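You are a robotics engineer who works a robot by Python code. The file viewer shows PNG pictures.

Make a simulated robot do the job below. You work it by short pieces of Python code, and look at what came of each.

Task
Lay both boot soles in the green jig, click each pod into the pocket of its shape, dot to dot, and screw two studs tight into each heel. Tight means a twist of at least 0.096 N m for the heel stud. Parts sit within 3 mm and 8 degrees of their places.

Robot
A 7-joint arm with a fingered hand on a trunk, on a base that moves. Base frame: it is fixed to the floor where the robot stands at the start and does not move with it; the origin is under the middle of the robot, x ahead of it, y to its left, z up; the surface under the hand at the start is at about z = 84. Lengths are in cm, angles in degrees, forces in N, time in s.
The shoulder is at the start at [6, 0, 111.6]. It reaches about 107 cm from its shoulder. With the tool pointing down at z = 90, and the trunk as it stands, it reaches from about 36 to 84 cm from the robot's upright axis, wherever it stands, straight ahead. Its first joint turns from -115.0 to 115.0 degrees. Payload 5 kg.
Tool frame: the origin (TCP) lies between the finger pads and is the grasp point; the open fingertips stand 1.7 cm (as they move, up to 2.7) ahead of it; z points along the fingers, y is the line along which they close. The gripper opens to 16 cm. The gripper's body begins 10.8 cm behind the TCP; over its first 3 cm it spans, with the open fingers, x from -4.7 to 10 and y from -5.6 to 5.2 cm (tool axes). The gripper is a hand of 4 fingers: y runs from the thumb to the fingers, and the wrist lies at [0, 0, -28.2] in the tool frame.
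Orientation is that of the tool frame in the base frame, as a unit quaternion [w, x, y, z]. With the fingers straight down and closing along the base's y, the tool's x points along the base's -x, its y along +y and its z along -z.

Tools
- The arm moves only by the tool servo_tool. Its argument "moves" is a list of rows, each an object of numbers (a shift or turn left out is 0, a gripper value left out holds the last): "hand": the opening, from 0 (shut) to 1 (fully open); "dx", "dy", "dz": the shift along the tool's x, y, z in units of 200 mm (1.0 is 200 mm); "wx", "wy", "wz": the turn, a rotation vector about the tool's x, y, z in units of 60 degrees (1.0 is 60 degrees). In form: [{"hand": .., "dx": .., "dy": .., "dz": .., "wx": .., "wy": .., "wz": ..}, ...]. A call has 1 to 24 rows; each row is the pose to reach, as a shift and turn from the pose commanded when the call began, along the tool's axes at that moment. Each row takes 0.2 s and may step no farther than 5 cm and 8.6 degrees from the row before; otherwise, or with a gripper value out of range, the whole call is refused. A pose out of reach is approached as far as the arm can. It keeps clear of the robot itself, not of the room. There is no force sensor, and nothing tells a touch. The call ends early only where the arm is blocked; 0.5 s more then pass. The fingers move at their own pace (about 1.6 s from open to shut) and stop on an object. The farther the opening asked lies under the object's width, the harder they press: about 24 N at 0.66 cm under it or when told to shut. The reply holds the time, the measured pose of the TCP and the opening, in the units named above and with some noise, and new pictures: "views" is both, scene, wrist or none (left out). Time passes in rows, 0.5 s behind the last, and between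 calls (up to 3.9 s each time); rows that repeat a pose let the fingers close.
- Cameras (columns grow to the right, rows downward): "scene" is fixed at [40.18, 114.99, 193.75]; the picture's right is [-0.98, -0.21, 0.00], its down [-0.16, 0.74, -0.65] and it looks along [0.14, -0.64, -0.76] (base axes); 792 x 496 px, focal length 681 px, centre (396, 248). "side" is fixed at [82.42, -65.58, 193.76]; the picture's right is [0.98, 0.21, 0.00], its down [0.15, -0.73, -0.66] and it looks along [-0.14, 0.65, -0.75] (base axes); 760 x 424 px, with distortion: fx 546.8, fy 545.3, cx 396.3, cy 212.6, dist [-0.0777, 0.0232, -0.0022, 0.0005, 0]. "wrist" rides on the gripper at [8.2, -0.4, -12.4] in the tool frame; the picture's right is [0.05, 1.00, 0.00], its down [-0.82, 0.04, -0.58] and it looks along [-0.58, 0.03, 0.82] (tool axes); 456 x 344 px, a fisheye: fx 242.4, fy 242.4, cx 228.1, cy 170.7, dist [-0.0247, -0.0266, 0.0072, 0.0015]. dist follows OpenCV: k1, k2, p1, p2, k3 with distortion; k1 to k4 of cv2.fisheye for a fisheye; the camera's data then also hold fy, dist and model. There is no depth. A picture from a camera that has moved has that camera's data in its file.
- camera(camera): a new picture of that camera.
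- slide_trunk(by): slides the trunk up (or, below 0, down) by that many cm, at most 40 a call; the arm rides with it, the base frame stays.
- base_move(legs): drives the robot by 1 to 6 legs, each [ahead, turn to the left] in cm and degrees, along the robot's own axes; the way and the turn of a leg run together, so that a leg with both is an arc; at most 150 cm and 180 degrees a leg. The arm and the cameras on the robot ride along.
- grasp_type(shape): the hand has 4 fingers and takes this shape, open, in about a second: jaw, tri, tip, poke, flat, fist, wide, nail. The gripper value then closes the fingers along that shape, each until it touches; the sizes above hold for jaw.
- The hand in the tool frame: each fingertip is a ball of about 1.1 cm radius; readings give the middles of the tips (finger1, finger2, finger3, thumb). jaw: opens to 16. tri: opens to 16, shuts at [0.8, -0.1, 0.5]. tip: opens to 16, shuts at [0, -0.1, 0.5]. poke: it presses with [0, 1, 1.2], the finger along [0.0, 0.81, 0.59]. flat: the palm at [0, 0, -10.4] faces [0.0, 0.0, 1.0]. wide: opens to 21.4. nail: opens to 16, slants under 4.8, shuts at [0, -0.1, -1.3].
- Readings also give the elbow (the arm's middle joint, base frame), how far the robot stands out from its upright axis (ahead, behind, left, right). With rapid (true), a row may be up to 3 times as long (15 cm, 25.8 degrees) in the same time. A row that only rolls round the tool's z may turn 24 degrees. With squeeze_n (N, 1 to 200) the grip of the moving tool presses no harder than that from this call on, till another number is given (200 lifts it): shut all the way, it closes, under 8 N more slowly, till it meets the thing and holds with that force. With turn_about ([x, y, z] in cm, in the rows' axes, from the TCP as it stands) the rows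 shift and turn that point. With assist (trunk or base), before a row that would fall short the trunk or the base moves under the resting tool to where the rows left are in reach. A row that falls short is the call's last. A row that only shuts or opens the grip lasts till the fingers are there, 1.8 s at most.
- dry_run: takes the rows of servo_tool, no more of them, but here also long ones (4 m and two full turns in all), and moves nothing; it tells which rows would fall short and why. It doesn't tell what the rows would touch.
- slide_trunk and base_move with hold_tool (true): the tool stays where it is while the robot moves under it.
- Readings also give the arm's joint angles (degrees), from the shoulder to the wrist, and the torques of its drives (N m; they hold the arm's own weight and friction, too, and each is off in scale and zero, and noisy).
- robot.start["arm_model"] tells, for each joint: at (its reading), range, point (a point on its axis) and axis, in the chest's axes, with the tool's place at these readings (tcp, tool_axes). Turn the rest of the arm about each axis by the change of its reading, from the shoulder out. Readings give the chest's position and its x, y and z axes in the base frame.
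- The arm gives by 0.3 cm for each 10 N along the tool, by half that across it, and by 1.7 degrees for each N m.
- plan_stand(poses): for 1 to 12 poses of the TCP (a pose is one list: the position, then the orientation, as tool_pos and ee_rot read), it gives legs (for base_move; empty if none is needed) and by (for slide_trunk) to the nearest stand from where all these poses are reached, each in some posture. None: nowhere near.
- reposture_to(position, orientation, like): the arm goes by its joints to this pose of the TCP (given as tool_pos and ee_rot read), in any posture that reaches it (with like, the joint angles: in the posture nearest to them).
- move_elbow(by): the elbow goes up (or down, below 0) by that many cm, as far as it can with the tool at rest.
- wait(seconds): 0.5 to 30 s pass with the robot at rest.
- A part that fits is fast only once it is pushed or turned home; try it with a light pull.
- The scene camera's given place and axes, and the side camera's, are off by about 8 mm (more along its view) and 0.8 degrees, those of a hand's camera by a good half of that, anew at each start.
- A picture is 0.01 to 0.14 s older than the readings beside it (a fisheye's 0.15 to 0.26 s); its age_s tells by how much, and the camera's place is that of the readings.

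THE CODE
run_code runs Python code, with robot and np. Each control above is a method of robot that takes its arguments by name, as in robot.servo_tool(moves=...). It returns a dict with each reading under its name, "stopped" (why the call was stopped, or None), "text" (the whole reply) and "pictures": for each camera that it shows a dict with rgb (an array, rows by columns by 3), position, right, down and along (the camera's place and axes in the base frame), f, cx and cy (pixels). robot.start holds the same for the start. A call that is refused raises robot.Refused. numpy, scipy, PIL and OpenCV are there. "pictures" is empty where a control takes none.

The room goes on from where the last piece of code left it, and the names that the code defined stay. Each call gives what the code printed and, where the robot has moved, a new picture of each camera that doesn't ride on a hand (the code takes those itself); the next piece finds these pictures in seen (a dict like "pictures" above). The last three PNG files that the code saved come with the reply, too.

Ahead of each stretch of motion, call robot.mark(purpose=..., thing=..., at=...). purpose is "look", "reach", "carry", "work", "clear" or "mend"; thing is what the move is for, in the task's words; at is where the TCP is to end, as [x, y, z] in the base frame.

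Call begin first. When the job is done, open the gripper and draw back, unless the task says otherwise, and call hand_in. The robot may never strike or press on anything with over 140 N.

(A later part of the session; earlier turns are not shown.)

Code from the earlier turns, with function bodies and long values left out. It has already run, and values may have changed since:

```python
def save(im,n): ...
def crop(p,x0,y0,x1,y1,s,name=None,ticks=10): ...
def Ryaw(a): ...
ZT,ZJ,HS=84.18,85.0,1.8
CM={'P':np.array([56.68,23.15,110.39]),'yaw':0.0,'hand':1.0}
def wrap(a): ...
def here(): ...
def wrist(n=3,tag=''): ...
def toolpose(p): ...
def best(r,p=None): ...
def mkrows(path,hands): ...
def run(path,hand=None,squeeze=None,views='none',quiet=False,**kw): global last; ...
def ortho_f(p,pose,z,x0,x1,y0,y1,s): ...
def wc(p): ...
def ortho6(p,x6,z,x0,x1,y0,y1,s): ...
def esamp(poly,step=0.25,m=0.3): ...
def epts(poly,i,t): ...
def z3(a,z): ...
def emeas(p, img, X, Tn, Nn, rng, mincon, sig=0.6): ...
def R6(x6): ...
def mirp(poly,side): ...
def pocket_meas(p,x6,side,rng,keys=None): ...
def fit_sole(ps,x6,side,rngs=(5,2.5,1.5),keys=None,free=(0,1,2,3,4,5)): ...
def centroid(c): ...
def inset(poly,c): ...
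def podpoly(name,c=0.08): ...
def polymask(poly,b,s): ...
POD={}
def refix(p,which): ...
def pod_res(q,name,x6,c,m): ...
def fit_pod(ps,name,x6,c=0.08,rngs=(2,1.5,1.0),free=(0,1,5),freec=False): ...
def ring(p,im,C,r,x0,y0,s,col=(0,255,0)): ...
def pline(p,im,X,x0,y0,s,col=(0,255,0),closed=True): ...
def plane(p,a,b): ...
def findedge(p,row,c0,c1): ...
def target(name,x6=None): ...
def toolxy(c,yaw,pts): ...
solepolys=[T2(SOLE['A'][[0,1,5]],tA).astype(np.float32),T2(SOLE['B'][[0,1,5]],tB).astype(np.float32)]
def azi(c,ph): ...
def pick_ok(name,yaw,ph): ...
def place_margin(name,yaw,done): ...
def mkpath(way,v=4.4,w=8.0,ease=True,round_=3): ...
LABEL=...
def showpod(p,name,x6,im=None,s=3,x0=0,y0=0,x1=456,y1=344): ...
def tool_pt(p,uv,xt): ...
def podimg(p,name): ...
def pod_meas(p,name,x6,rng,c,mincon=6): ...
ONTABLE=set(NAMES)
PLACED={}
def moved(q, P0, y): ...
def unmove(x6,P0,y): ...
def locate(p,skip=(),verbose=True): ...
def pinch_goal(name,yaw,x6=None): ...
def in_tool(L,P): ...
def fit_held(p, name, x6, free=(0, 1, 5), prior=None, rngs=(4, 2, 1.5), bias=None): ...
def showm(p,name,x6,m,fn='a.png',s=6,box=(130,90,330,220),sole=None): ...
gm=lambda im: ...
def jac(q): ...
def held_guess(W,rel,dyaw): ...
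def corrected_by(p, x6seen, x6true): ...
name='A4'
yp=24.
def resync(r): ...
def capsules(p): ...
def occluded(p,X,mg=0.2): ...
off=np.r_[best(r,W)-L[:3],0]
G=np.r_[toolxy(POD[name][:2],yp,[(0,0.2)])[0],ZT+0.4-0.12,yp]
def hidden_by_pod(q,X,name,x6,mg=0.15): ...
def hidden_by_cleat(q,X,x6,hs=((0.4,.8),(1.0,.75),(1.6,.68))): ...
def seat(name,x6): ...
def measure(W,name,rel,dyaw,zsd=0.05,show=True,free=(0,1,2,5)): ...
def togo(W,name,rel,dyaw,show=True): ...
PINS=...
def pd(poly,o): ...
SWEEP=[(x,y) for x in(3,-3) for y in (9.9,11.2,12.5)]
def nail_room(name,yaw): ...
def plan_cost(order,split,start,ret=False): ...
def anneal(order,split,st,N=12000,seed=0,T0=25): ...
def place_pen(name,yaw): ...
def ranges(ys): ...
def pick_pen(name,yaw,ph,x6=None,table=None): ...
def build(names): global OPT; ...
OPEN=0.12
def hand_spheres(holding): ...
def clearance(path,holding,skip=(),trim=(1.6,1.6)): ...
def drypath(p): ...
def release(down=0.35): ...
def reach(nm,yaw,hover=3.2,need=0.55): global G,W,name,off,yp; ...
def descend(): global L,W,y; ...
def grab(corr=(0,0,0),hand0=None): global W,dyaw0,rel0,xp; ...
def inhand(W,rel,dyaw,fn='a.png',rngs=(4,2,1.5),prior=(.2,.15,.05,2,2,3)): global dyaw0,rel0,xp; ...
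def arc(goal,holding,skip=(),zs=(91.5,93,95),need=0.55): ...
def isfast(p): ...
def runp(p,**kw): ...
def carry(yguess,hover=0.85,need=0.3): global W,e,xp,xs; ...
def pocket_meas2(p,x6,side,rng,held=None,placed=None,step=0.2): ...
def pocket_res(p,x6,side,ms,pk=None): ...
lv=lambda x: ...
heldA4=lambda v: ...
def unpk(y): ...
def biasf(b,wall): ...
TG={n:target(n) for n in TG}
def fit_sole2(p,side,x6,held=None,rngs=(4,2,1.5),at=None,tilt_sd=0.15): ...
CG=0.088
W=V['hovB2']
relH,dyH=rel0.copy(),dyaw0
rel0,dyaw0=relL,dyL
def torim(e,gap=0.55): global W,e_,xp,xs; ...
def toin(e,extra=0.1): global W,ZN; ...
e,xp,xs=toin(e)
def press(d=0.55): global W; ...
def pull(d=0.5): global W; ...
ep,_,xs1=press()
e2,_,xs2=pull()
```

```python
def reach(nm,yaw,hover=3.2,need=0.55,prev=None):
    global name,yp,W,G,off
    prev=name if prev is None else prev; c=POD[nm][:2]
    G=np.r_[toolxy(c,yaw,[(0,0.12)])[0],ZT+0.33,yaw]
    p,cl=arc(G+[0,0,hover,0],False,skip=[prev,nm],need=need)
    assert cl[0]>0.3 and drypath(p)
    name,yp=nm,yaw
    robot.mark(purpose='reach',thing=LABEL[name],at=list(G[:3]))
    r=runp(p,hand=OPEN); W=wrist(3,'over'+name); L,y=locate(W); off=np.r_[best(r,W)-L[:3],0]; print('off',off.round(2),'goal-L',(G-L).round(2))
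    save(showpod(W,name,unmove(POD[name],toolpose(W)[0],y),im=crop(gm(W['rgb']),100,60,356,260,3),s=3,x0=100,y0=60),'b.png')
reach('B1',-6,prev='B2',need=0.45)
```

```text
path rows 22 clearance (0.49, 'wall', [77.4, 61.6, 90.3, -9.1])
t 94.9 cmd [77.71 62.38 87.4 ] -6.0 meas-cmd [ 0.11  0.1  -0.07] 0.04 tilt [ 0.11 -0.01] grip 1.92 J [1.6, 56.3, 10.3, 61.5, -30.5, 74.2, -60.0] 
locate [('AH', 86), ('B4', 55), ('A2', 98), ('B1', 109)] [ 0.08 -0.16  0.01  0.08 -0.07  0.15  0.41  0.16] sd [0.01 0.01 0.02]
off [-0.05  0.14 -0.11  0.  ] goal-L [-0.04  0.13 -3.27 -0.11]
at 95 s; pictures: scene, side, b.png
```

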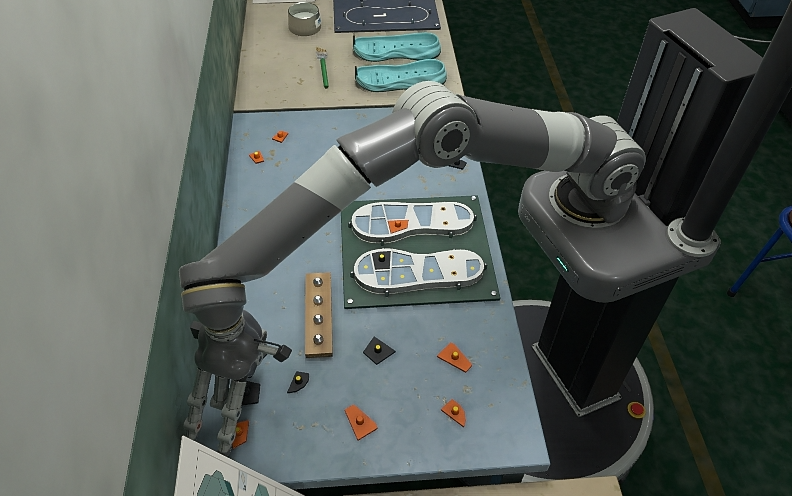

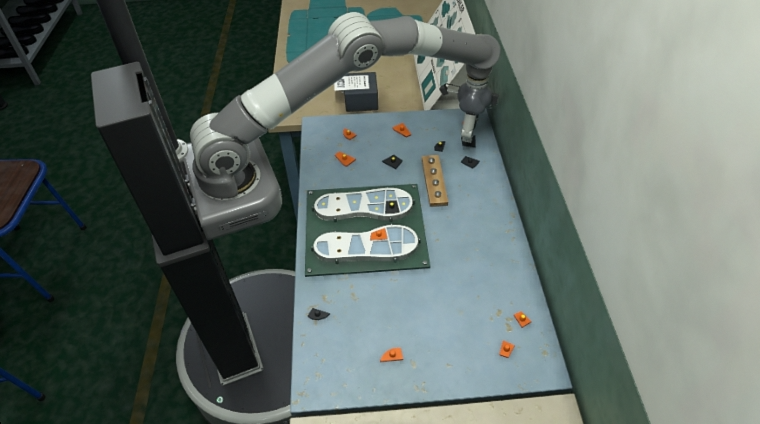

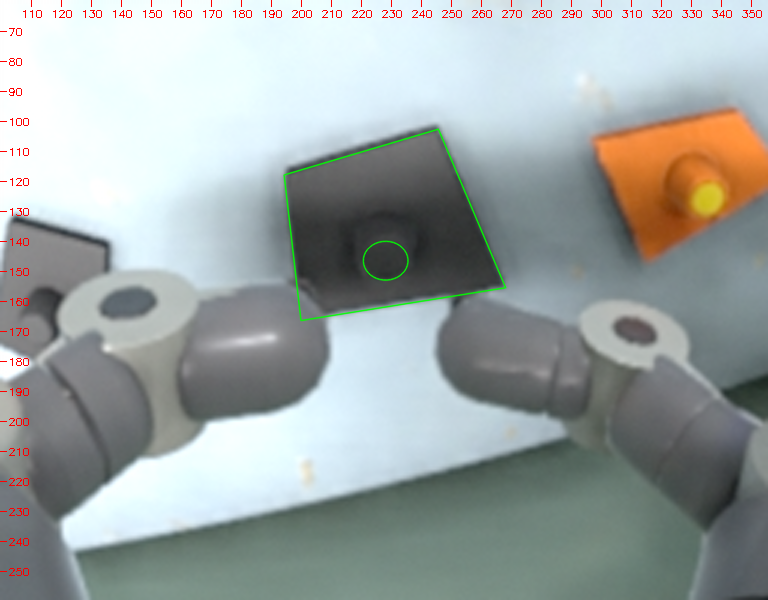

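```python
rel=descend()
```

```text
t 96.0 cmd [77.66 62.52 84.09] -6.0 meas-cmd [-0.03  0.07  0.28] 0.04 tilt [ 0.23 -0.01] grip 1.97 J [1.5, 58.7, 10.3, 61.6, -29.9, 71.0, -58.5] 
locate [('AH', 86), ('B4', 33), ('A2', 88), ('B1', 66)] [-0.04 -0.15  0.12  0.11 -0.08  0.11  0.46  0.13] sd [0.01 0.01 0.02]
pod in tool [-0.04 -0.14  0.48] tips [-0.01, 1.99, -1.28] [0.01, -2.27, -1.38] J2 -34.55
at 96 s; pictures: scene, side, a.png
```

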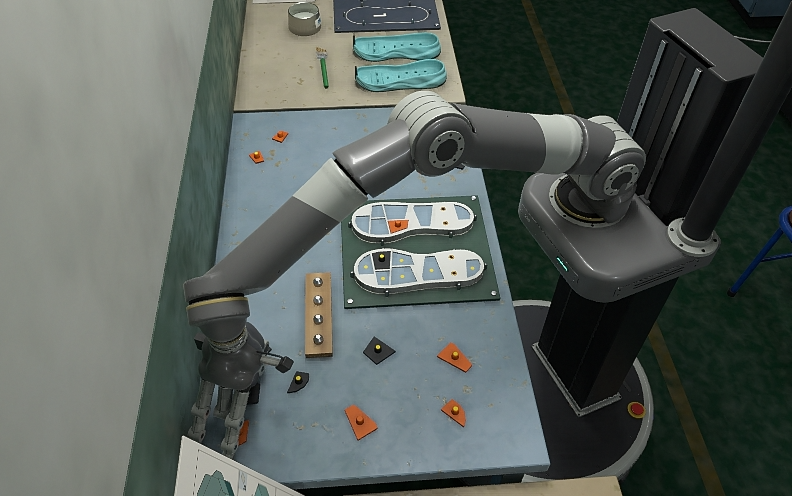

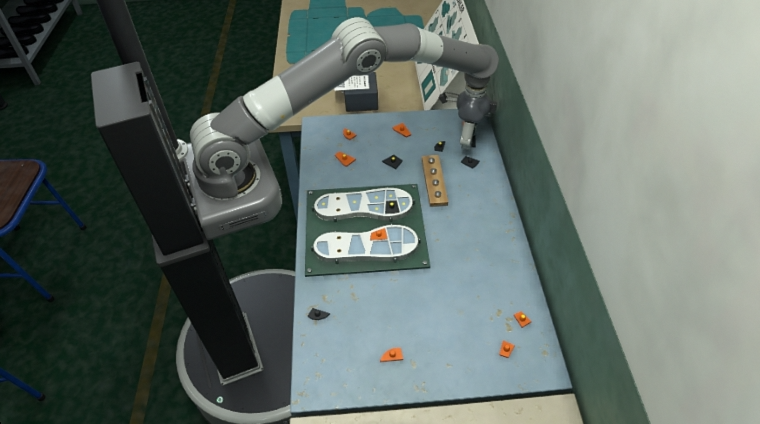

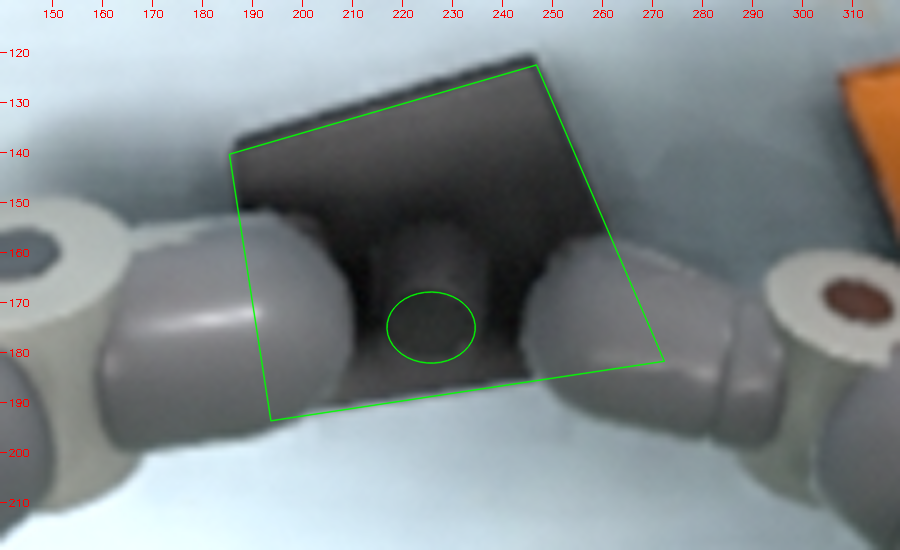

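```python
corr=Ryaw(yp)@[rel[0],rel[1]+0.12,rel[2]-0.3]; print(corr.round(2)); grab(corr,hand0=0.097)
```

```text
[ 0.04 -0.03 -0.18]
t 97.3 cmd [77.7  62.5  83.91] -6.0 meas-cmd [0.07 0.19 0.39] 0.16 tilt [0.39 0.9 ] grip 1.15 J [2.0, 58.3, 10.8, 62.5, -29.2, 69.5, -58.3] 
table in tool at grip 0.3 tips [0.03, 1.38, -1.34] [-0.07, -1.83, -1.45] J2 -32.24
t 98.5 cmd [77.7  62.5  86.81] -6.0 meas-cmd [-0.05 -0.04  0.15] 0.04 tilt [ 0.23 -0.01] grip 0.8 J [1.5, 56.6, 10.2, 61.4, -30.3, 73.7, -59.7] 
  free fit [ 0.07 -0.17  0.44] [ 1.1  4.1 -3.4] 0.1 [0.06, 0.03, 0.11, 1.07, 2.54, 0.98]
  in hand [ 0.07 -0.14  0.43] 107.75 {'n': 55, 'edges': [5, 26, 19, 5], 'res': 0.21, 'b': -0.07, 'sd': [0.03, 0.02, 0.05, 0.59]} grip 0.8
at 99 s; pictures: scene, side, a.png
```

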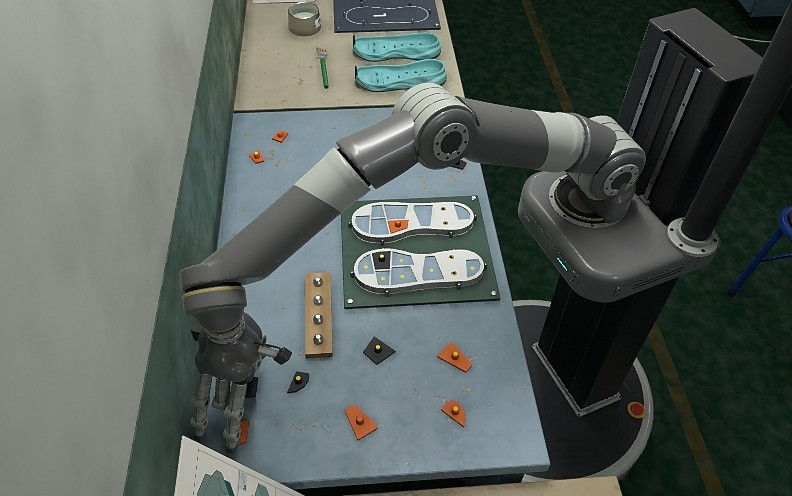

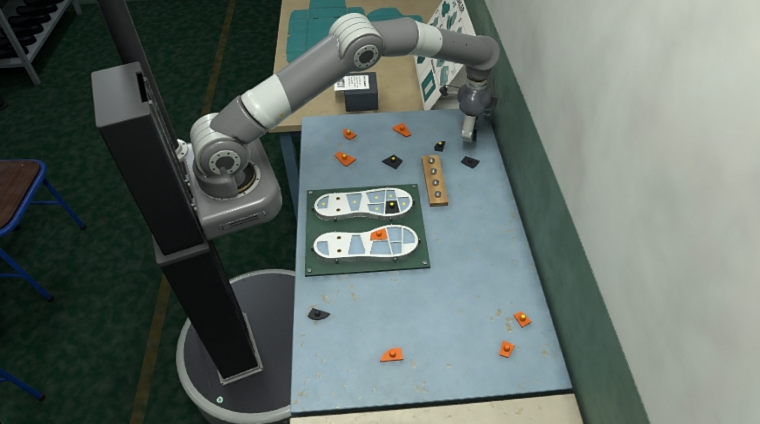

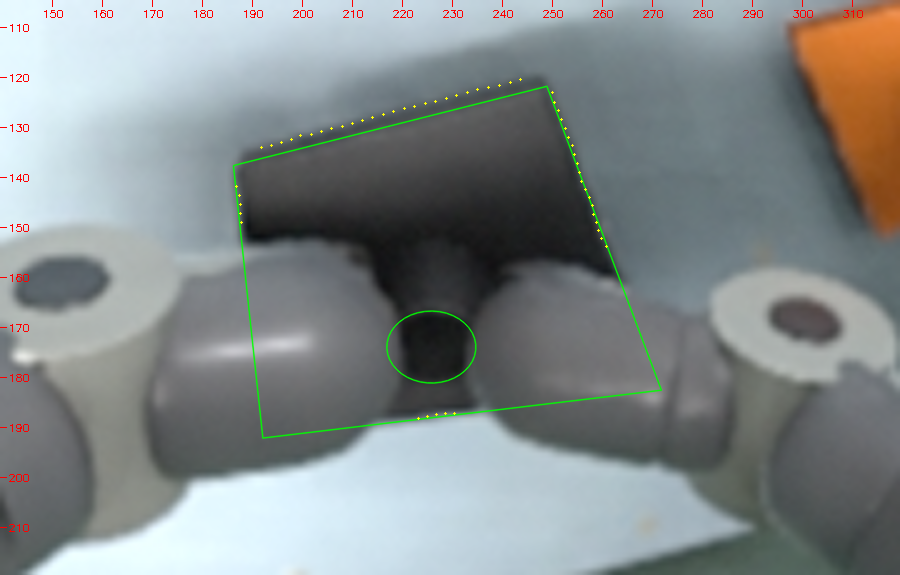

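```python
def carry(yguess,hover=0.85,need=0.3):
    global W,e,xp,xs,rel0,dyaw0,relH,dyH
    T=target(name); yq=yguess+wrap(T[3]-dyaw0-yguess); Gp=np.r_[T[:3]-Ryaw(yq)@rel0,yq]
    print('place yaw',round(yq,1),place_pen(name,yq))
    p,cl=arc(Gp+[0,0,hover,0],True,skip=[name]); assert cl[0]>need and drypath(p)
    ONTABLE.discard(name)
    r=runp(p); W=wrist(3,'hov'+name); assert r['grip_width']>0.4
    old=(rel0.copy(),dyaw0); inhand(W,rel0,dyaw0,fn='b.png',rngs=(1.8,1.3),prior=(.06,.06,.04,2,2,0.7)); print('  change',(rel0-old[0]).round(2),round(dyaw0-old[1],2))
    relH,dyH=rel0.copy(),dyaw0; rel0,dyaw0=old
    e,xp,xs=togo(W,name,rel0,dyaw0)
T=target(name); print(wrap(T[3]-dyaw0)); print([ (y_,place_pen('B1',y_)[0]) for y_ in range(-96,-86)])
yq=wrap(T[3]-dyaw0); c=T[:2]; sw=toolxy(c,yq,SWEEP); print(SWEEP, [[round(pd(p,o),2) for p in solepolys] for o in sw], np.min(np.linalg.norm(PINS[None]-sw[:,None],axis=2),1))
```

```text
-91.2060720037148
[(-96, 0), (-95, 0), (-94, 0), (-93, 0), (-92, 150), (-91, 150), (-90, 150), (-89, 150), (-88, 150), (-87, 210)]
[(3, 9.9), (3, 11.2), (3, 12.5), (-3, 9.9), (-3, 11.2), (-3, 12.5)] [[11.99, 1.32], [12.83, 2.61], [13.71, 3.91], [16.99, 4.21], [17.66, 5.15], [18.37, 6.16]] [2.31 3.2  4.31 6.03 7.32 8.61]
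at 99 s; pictures: none, as the robot has not moved
```

```python
print(last['fingertips']); carry(-93); print(last['fingertips'])
```

```text
[[3.01, 10.33, 0.09], [-0.01, 1.31, -1.21], [-3.08, 9.9, 0.24], [0.03, -1.63, -1.34]]
place yaw -91.2 (150, {'BM': np.float64(-0.6918442854715259), 'B3': np.float64(-0.7398026886334133)})
path rows 16 clearance (0.48, 'wall', [77.7, 62.5, 86.8, -6.0])
t 102.2 cmd [61.32 14.82 87.36] -91.2 meas-cmd [-0.08 -0.27 -0.05] -0.01 tilt [ 0.08 -0.08] grip 0.76 J [28.5, 17.2, -12.0, 133.0, -2.0, 35.1, -17.6] 
  free fit [ 0.04 -0.16  0.43] [-0.1  4.6 -2.7] 0.29 [0.04, 0.06, 0.1, 1.07, 4.12, 1.21]
  in hand [ 0.05 -0.13  0.42] 105.98 {'n': 40, 'edges': [5, 13, 18, 4], 'res': 0.39, 'b': -0.0, 'sd': [0.02, 0.02, 0.04, 0.92]} grip 0.76
  change [-0.02  0.01 -0.  ] -1.77
sole {'n': 306, 'res': 0.17, 'b': 0.02} TO GO [-0.02  0.12 -0.84  0.15] (tool x,y [ 0.12 -0.02] ) track [-0.09 -0.27 -0.04] J2,J4 -19.49 -6.39
[[2.98, 10.15, 0.19], [-0.01, 1.31, -1.21], [-3.08, 9.9, 0.24], [0.03, -1.63, -1.34]]
at 102 s; pictures: scene, side, b.png, a.png
```

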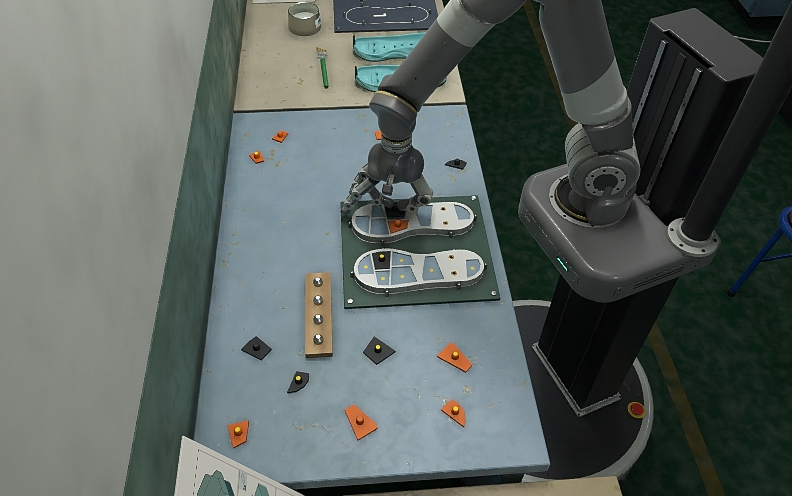

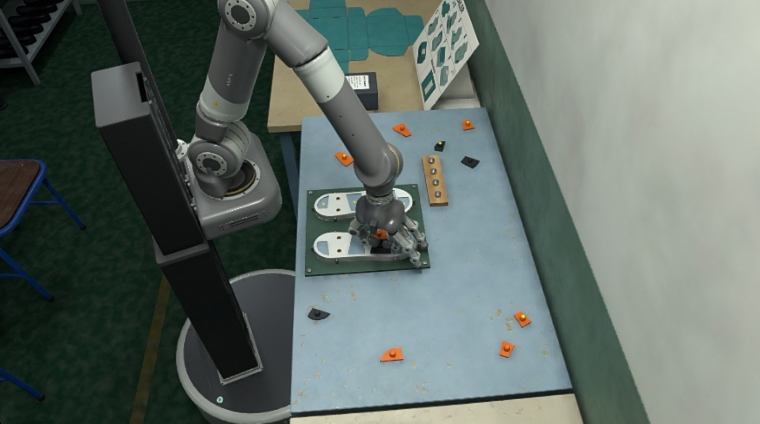

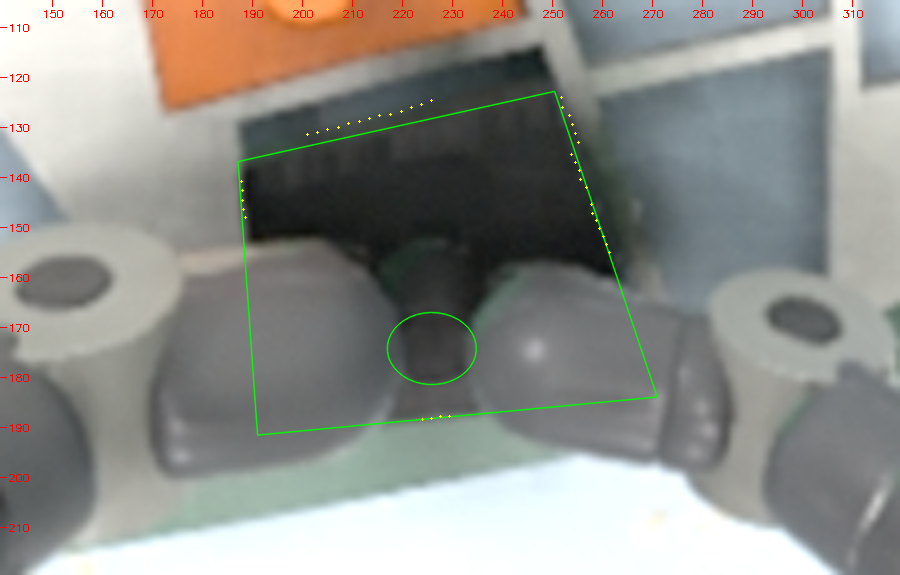

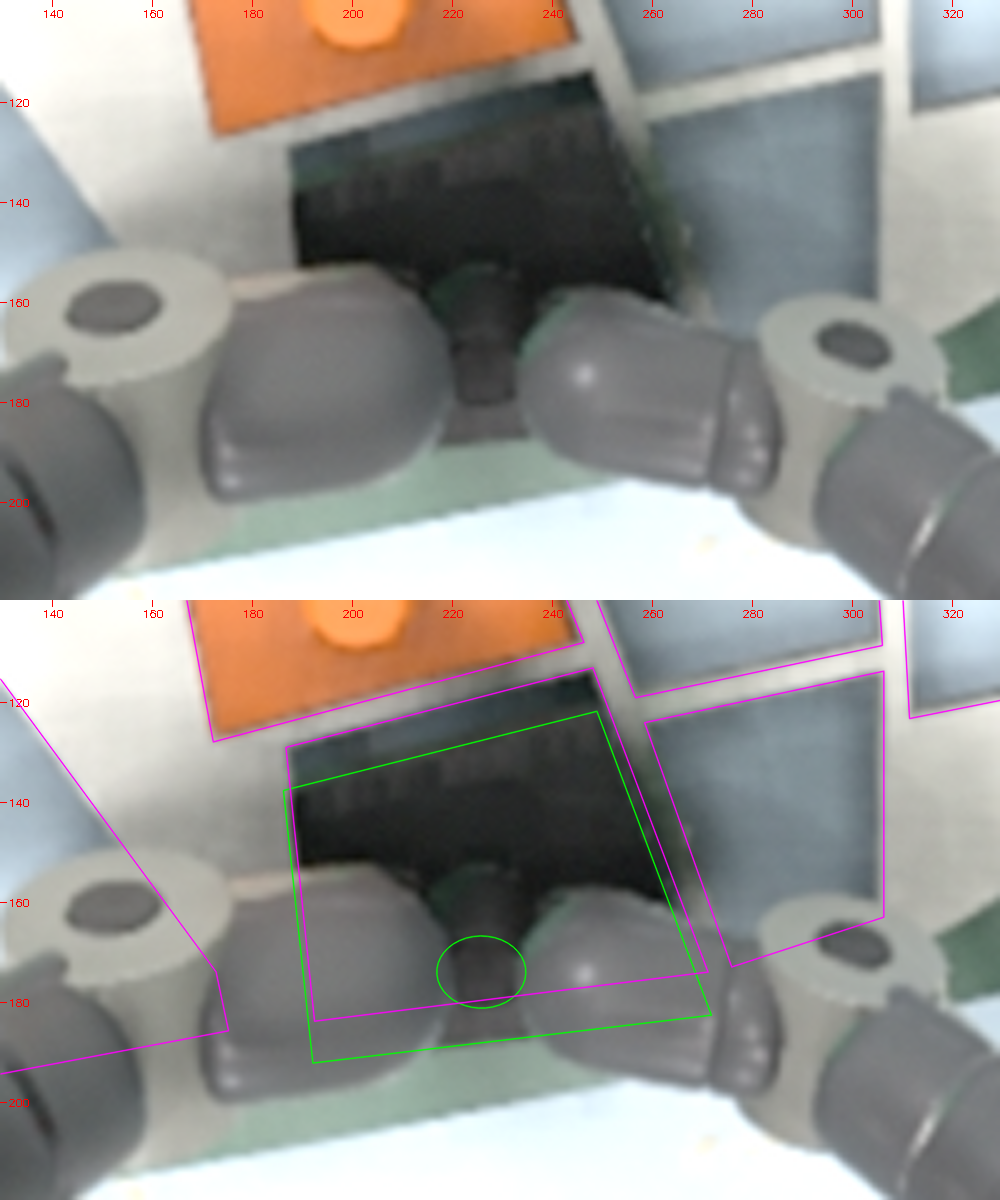

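```python
dyaw0=107.0; rel0=np.array([0.06,-0.145,0.44]); e,xp,xs=togo(W,name,rel0,dyaw0,show=False); e,xp,xs=torim(e,gap=0.58)
```

```text
sole {'n': 306, 'res': 0.17, 'b': 0.02} TO GO [-0.01  0.12 -0.83  0.9 ] (tool x,y [ 0.12 -0.02] ) track [-0.09 -0.27 -0.04] J2,J4 -19.49 -6.39
t 102.7 cmd [61.31 14.94 87.12] -90.3 meas-cmd [-0.08 -0.03  0.05] -0.02 tilt [0.08 0.08] grip 0.76 J [28.4, 17.3, -11.7, 133.2, -2.0, 34.7, -18.0] 
sole {'n': 302, 'res': 0.15, 'b': 0.02} TO GO [-0.04 -0.   -0.68  0.4 ] (tool x,y [-0.   -0.04] ) track [-0.13 -0.1   0.04] J2,J4 -18.44 -6.62
at 103 s; pictures: scene, side, a.png
```

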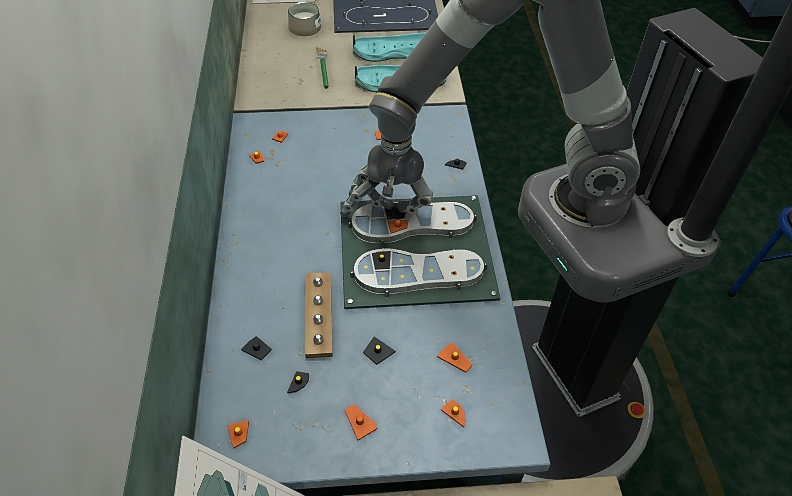

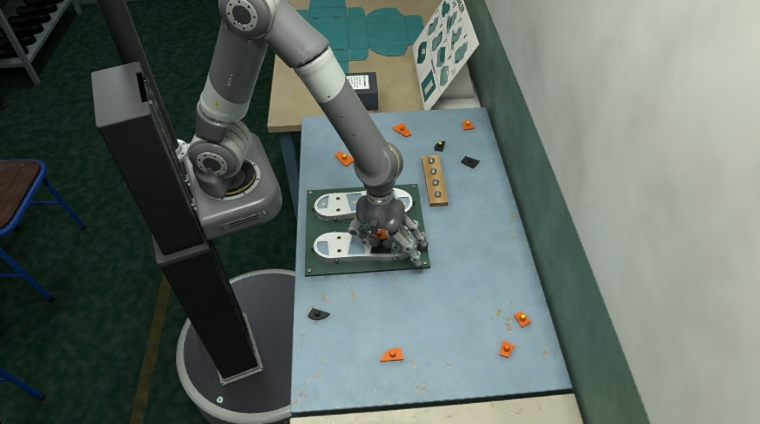

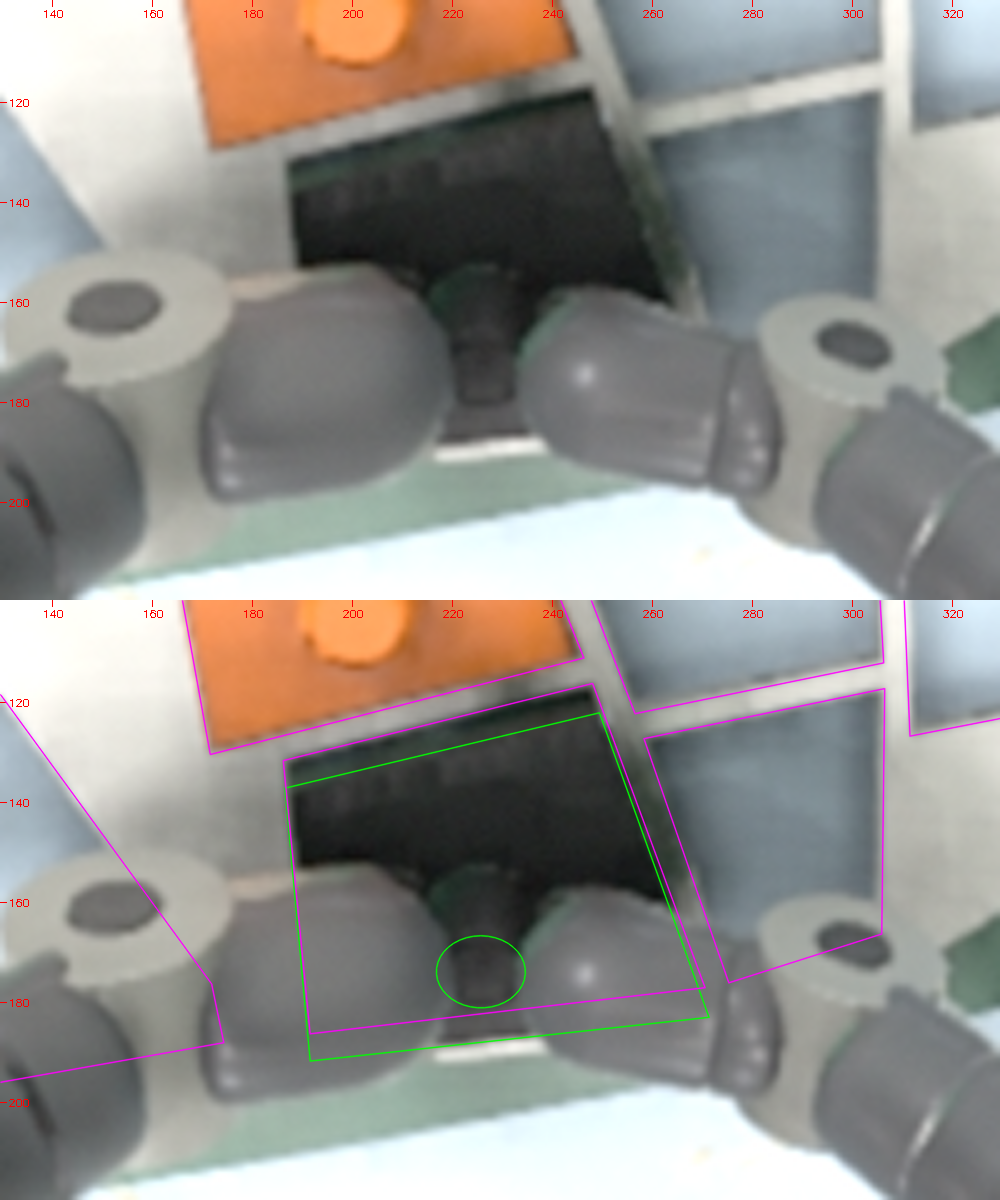

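```python
e,xp,xs=toin(e)
```

```text
t 103.6 cmd [61.26 14.94 86.34] -90.0 meas-cmd [-0.01 -0.15  0.22] -0.46 tilt [0. 0.] grip 0.84 J [28.6, 18.1, -11.4, 133.3, -1.2, 33.5, -18.0] 
sole {'n': 290, 'res': 0.16, 'b': 0.03} TO GO [ 0.04 -0.11 -0.13  0.16] (tool x,y [-0.11  0.04] ) track [-0.07 -0.09  0.28] J2,J4 -16.85 -5.48
at 104 s; pictures: scene, side, a.png
```

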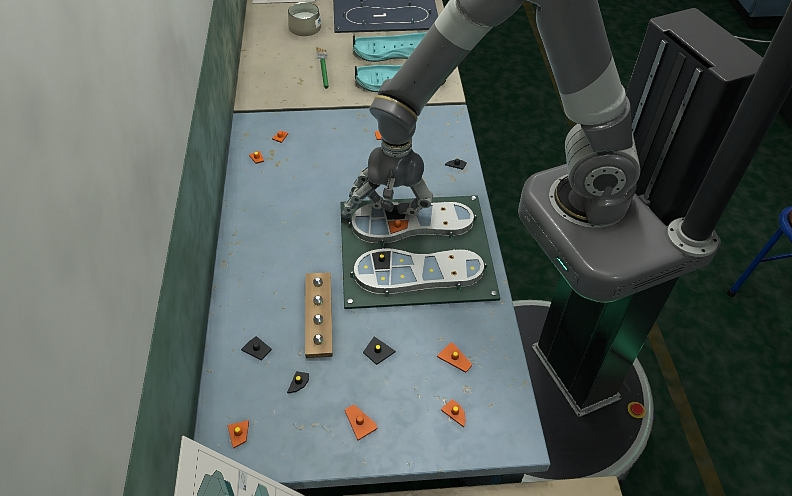

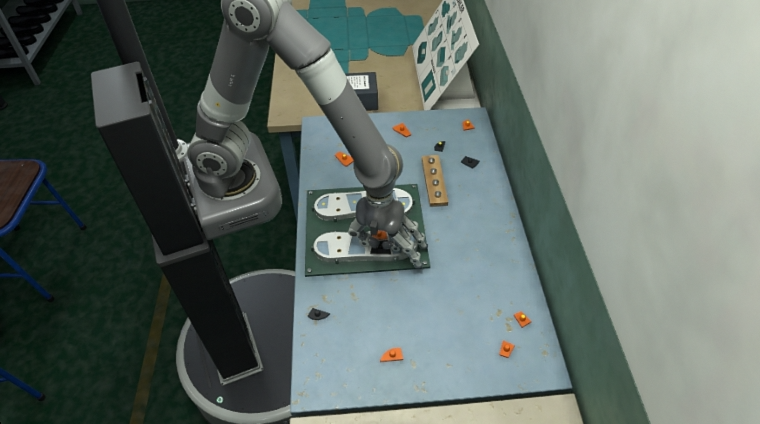

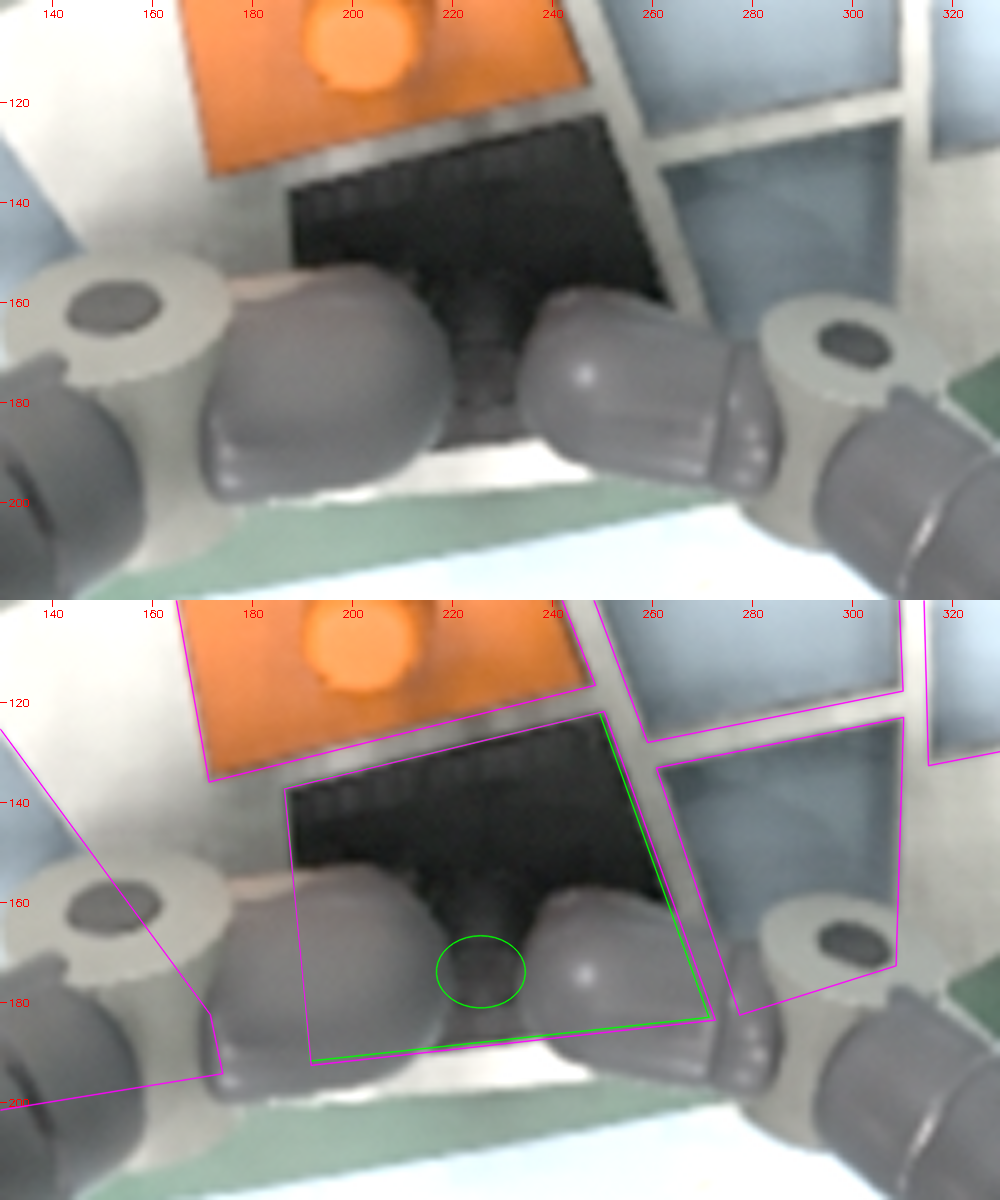

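```python
def presspull(dp=0.55,du=0.5):
    ep,_,xs1=press(dp); W1=W; e2,xp2,xs2=pull(du); print('sole at pocket moved by',(seat(name,xs2)-seat(name,xs1))[:3].round(2))
    # the pod as seen, against its seat
    st=seat(name,xs2); m=pod_meas(W,name,st,2.5,CG); 
    print('pod edges vs seat (px):',np.round([np.median(pod_res(wc(W),name,st,CG,m)[m[0]==k]) for k in np.unique(m[0])],2),' vs in-hand:',end=' ')
    print(np.round([np.median(pod_res(wc(W),name,xp2,CG,m)[m[0]==k]) for k in np.unique(m[0])],2))
presspull()
```

```text
t 104.3 cmd [61.26 14.94 85.89] -90.0 meas-cmd [-0.08 -0.02  0.46] 0.03 tilt [0.16 0.16] grip 0.99 J [29.0, 18.5, -11.1, 133.3, -0.9, 33.3, -18.6] 
sole {'n': 320, 'res': 0.17, 'b': 0.03} TO GO [ 0.05 -0.06  0.11  0.27] (tool x,y [-0.06  0.05] ) track [-0.13 -0.01  0.47] J2,J4 -12.69 -4.54
t 105.4 cmd [61.26 14.94 86.94] -90.0 meas-cmd [-0.22  0.05  0.12] 0.11 tilt [0.16 0.16] grip 0.69 J [28.6, 17.4, -11.5, 133.3, -1.7, 34.4, -18.4] 
sole {'n': 291, 'res': 0.16, 'b': 0.06} TO GO [ 0.04 -0.09 -0.18 -0.55] (tool x,y [-0.09  0.04] ) track [-0.12  0.01  0.12] J2,J4 -19.39 -6.35
sole at pocket moved by [ 0.02 -0.1   0.34]
pod edges vs seat (px): [-0.75  1.5  -0.6  -1.25]  vs in-hand: [ 0.74  1.51 -0.91 -0.93]
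at 105 s; pictures: scene, side, a.png
```

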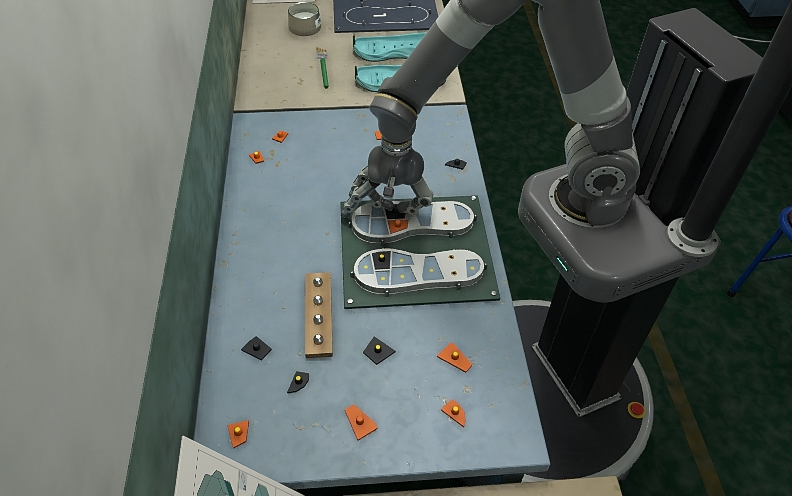

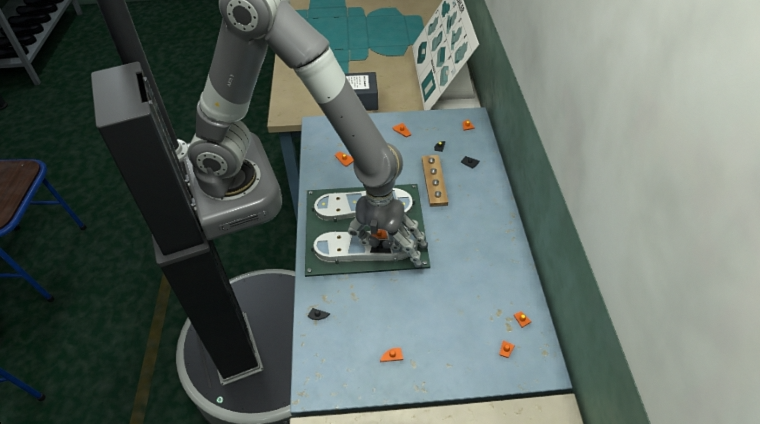

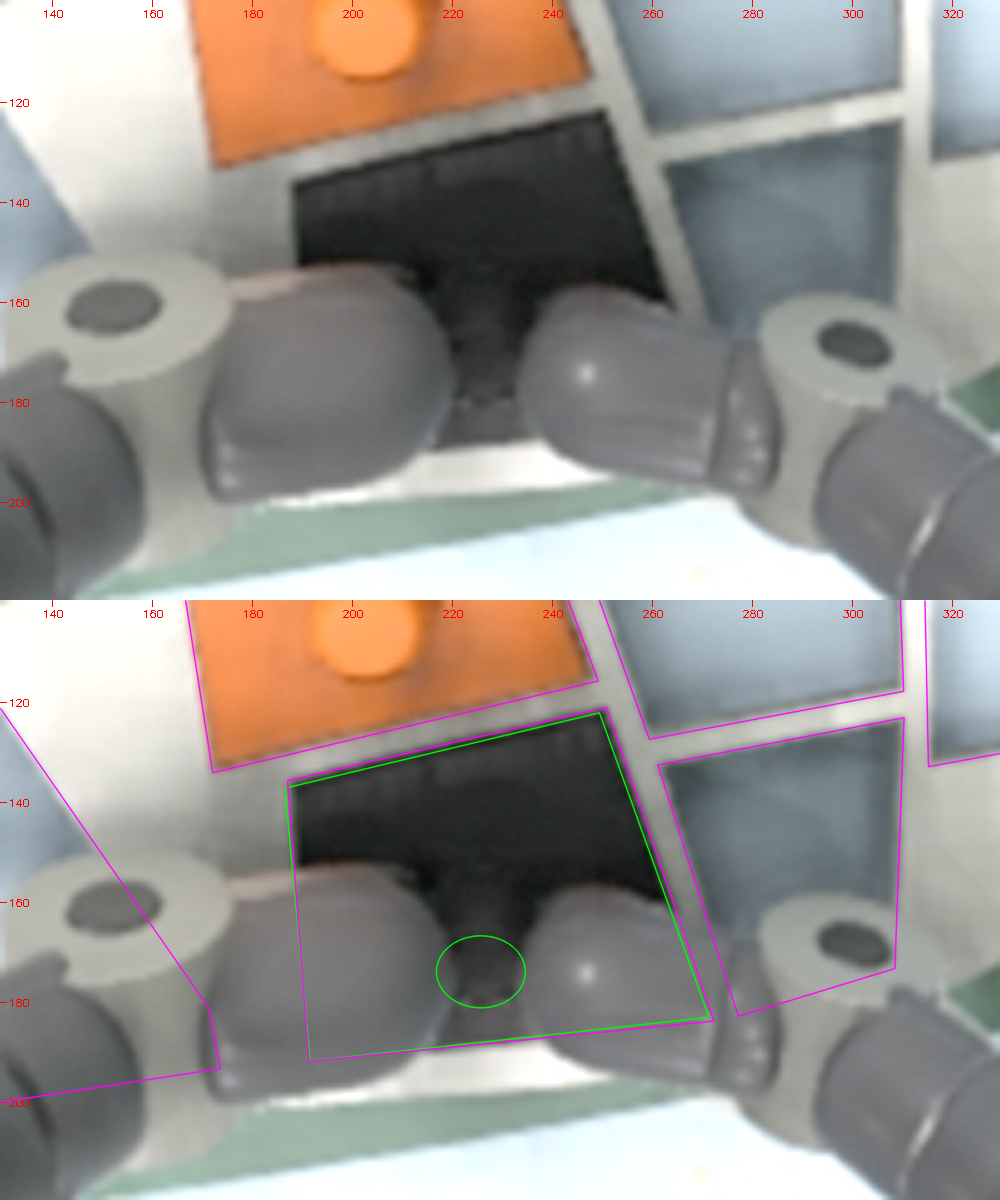

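```python
PLACED[name]=True
release(0.4); reach('A3',6)
```

```text
path rows 17 clearance (1.37, 'wall', [97.4, 3.0, 87.4, 6.0])
t 110.9 cmd [97.39  2.96 87.4 ] 6.0 meas-cmd [0.21 0.1  0.11] -0.04 tilt [0.1  0.35] grip 1.87 J [48.7, 66.1, 5.4, 41.6, -30.1, 86.1, -129.9] 
locate [('B3', 78), ('A3', 83)] [-0.05  0.07  0.07 -0.06  0.02  0.18  0.02  0.  ] sd [0.03 0.02 0.04]
off [ 0.11 -0.01 -0.02  0.  ] goal-L [-0.08 -0.1  -3.3  -0.05]
at 111 s; pictures: scene, side, b.png
```

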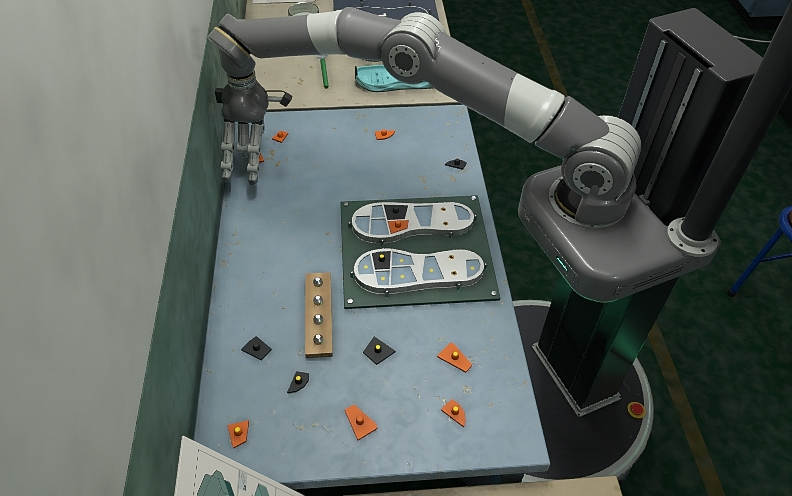

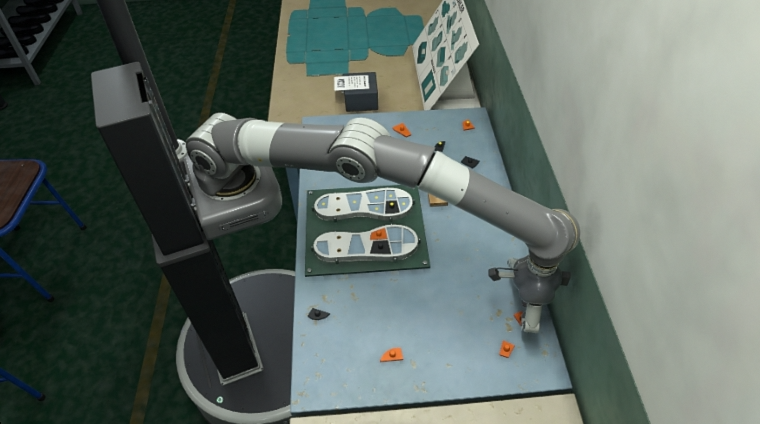

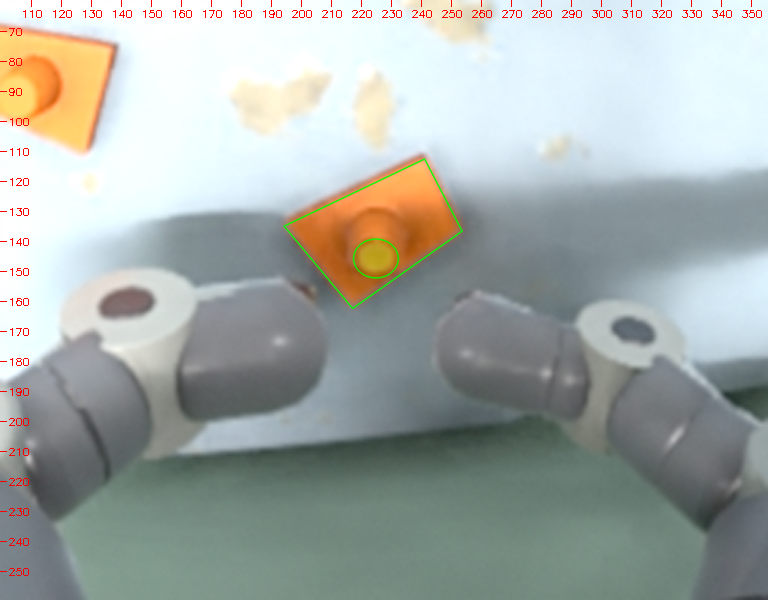

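```python
rel=descend(); print(nail_room('A3',6))
```

```text
t 112.1 cmd [97.5   2.95 84.17] 6.0 meas-cmd [ 0.25 -0.04  0.18] -0.15 tilt [0.1  0.23] grip 1.92 J [48.9, 68.5, 5.6, 41.5, -29.3, 83.0, -128.7] 
locate [('B3', 75), ('A3', 46)] [-0.05 -0.02 -0.08 -0.02 -0.01 -0.01 -0.06  0.  ] sd [0.02 0.01 0.03]
pod in tool [0.18 0.03 0.43] tips [0.02, 1.97, -1.1] [0.0, -2.29, -1.35] J2 -39.13
1.950000000000001
at 112 s; pictures: scene, side, a.png
```

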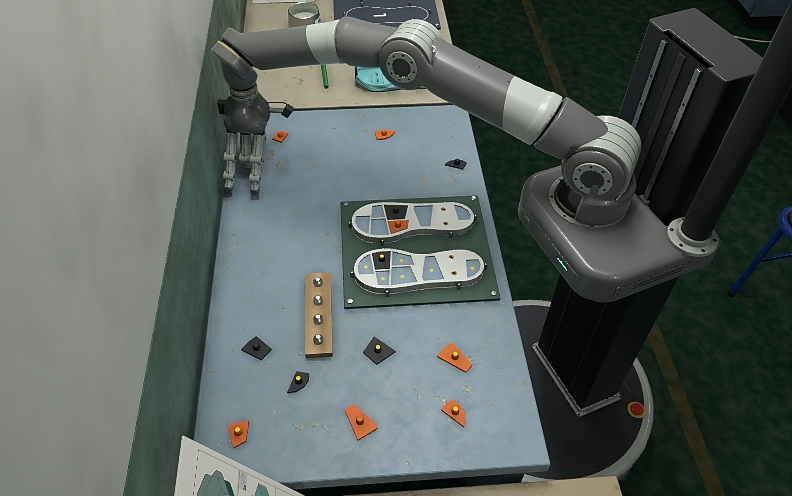

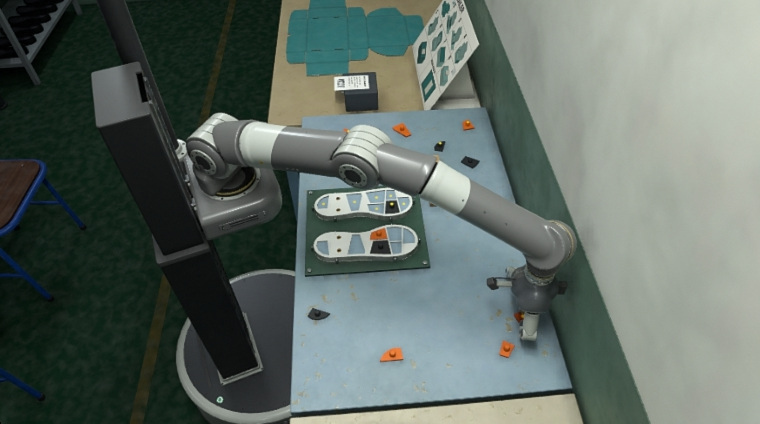

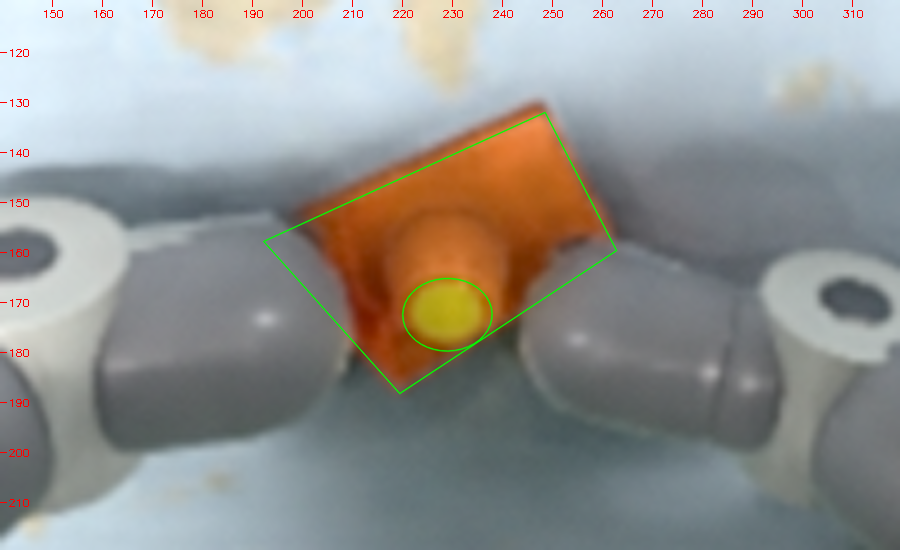

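```python
corr=Ryaw(yp)@[rel[0],rel[1]+0.13,rel[2]-0.32]; print(corr.round(2)); grab(corr,hand0=0.1)
```

```text
[-0.19  0.14 -0.11]
t 113.5 cmd [97.31  3.1  84.06] 6.0 meas-cmd [0.03 0.03 0.17] -0.15 tilt [0.21 0.35] grip 0.93 J [49.0, 67.7, 5.8, 43.2, -29.0, 82.0, -128.1] 
table in tool at grip 0.61 tips [-0.05, 1.37, -1.23] [-0.01, -1.79, -1.39] J2 -36.96
t 114.7 cmd [97.31  3.1  86.84] 6.0 meas-cmd [ 0.11 -0.08  0.15] -0.15 tilt [0.1  0.35] grip 0.88 J [48.8, 66.0, 5.5, 42.5, -29.7, 85.0, -129.4] 
  free fit [-0.05 -0.16  0.39] [-0.5  0.8  0. ] 0.18 [0.13, 0.05, 0.24, 2.83, 2.77, 1.35]
  in hand [-0.07 -0.15  0.42] 37.07 {'n': 35, 'edges': [0, 4, 11, 20], 'res': 0.19, 'b': 0.29, 'sd': [0.03, 0.02, 0.05, 0.7]} grip 0.88
at 115 s; pictures: scene, side, a.png
```

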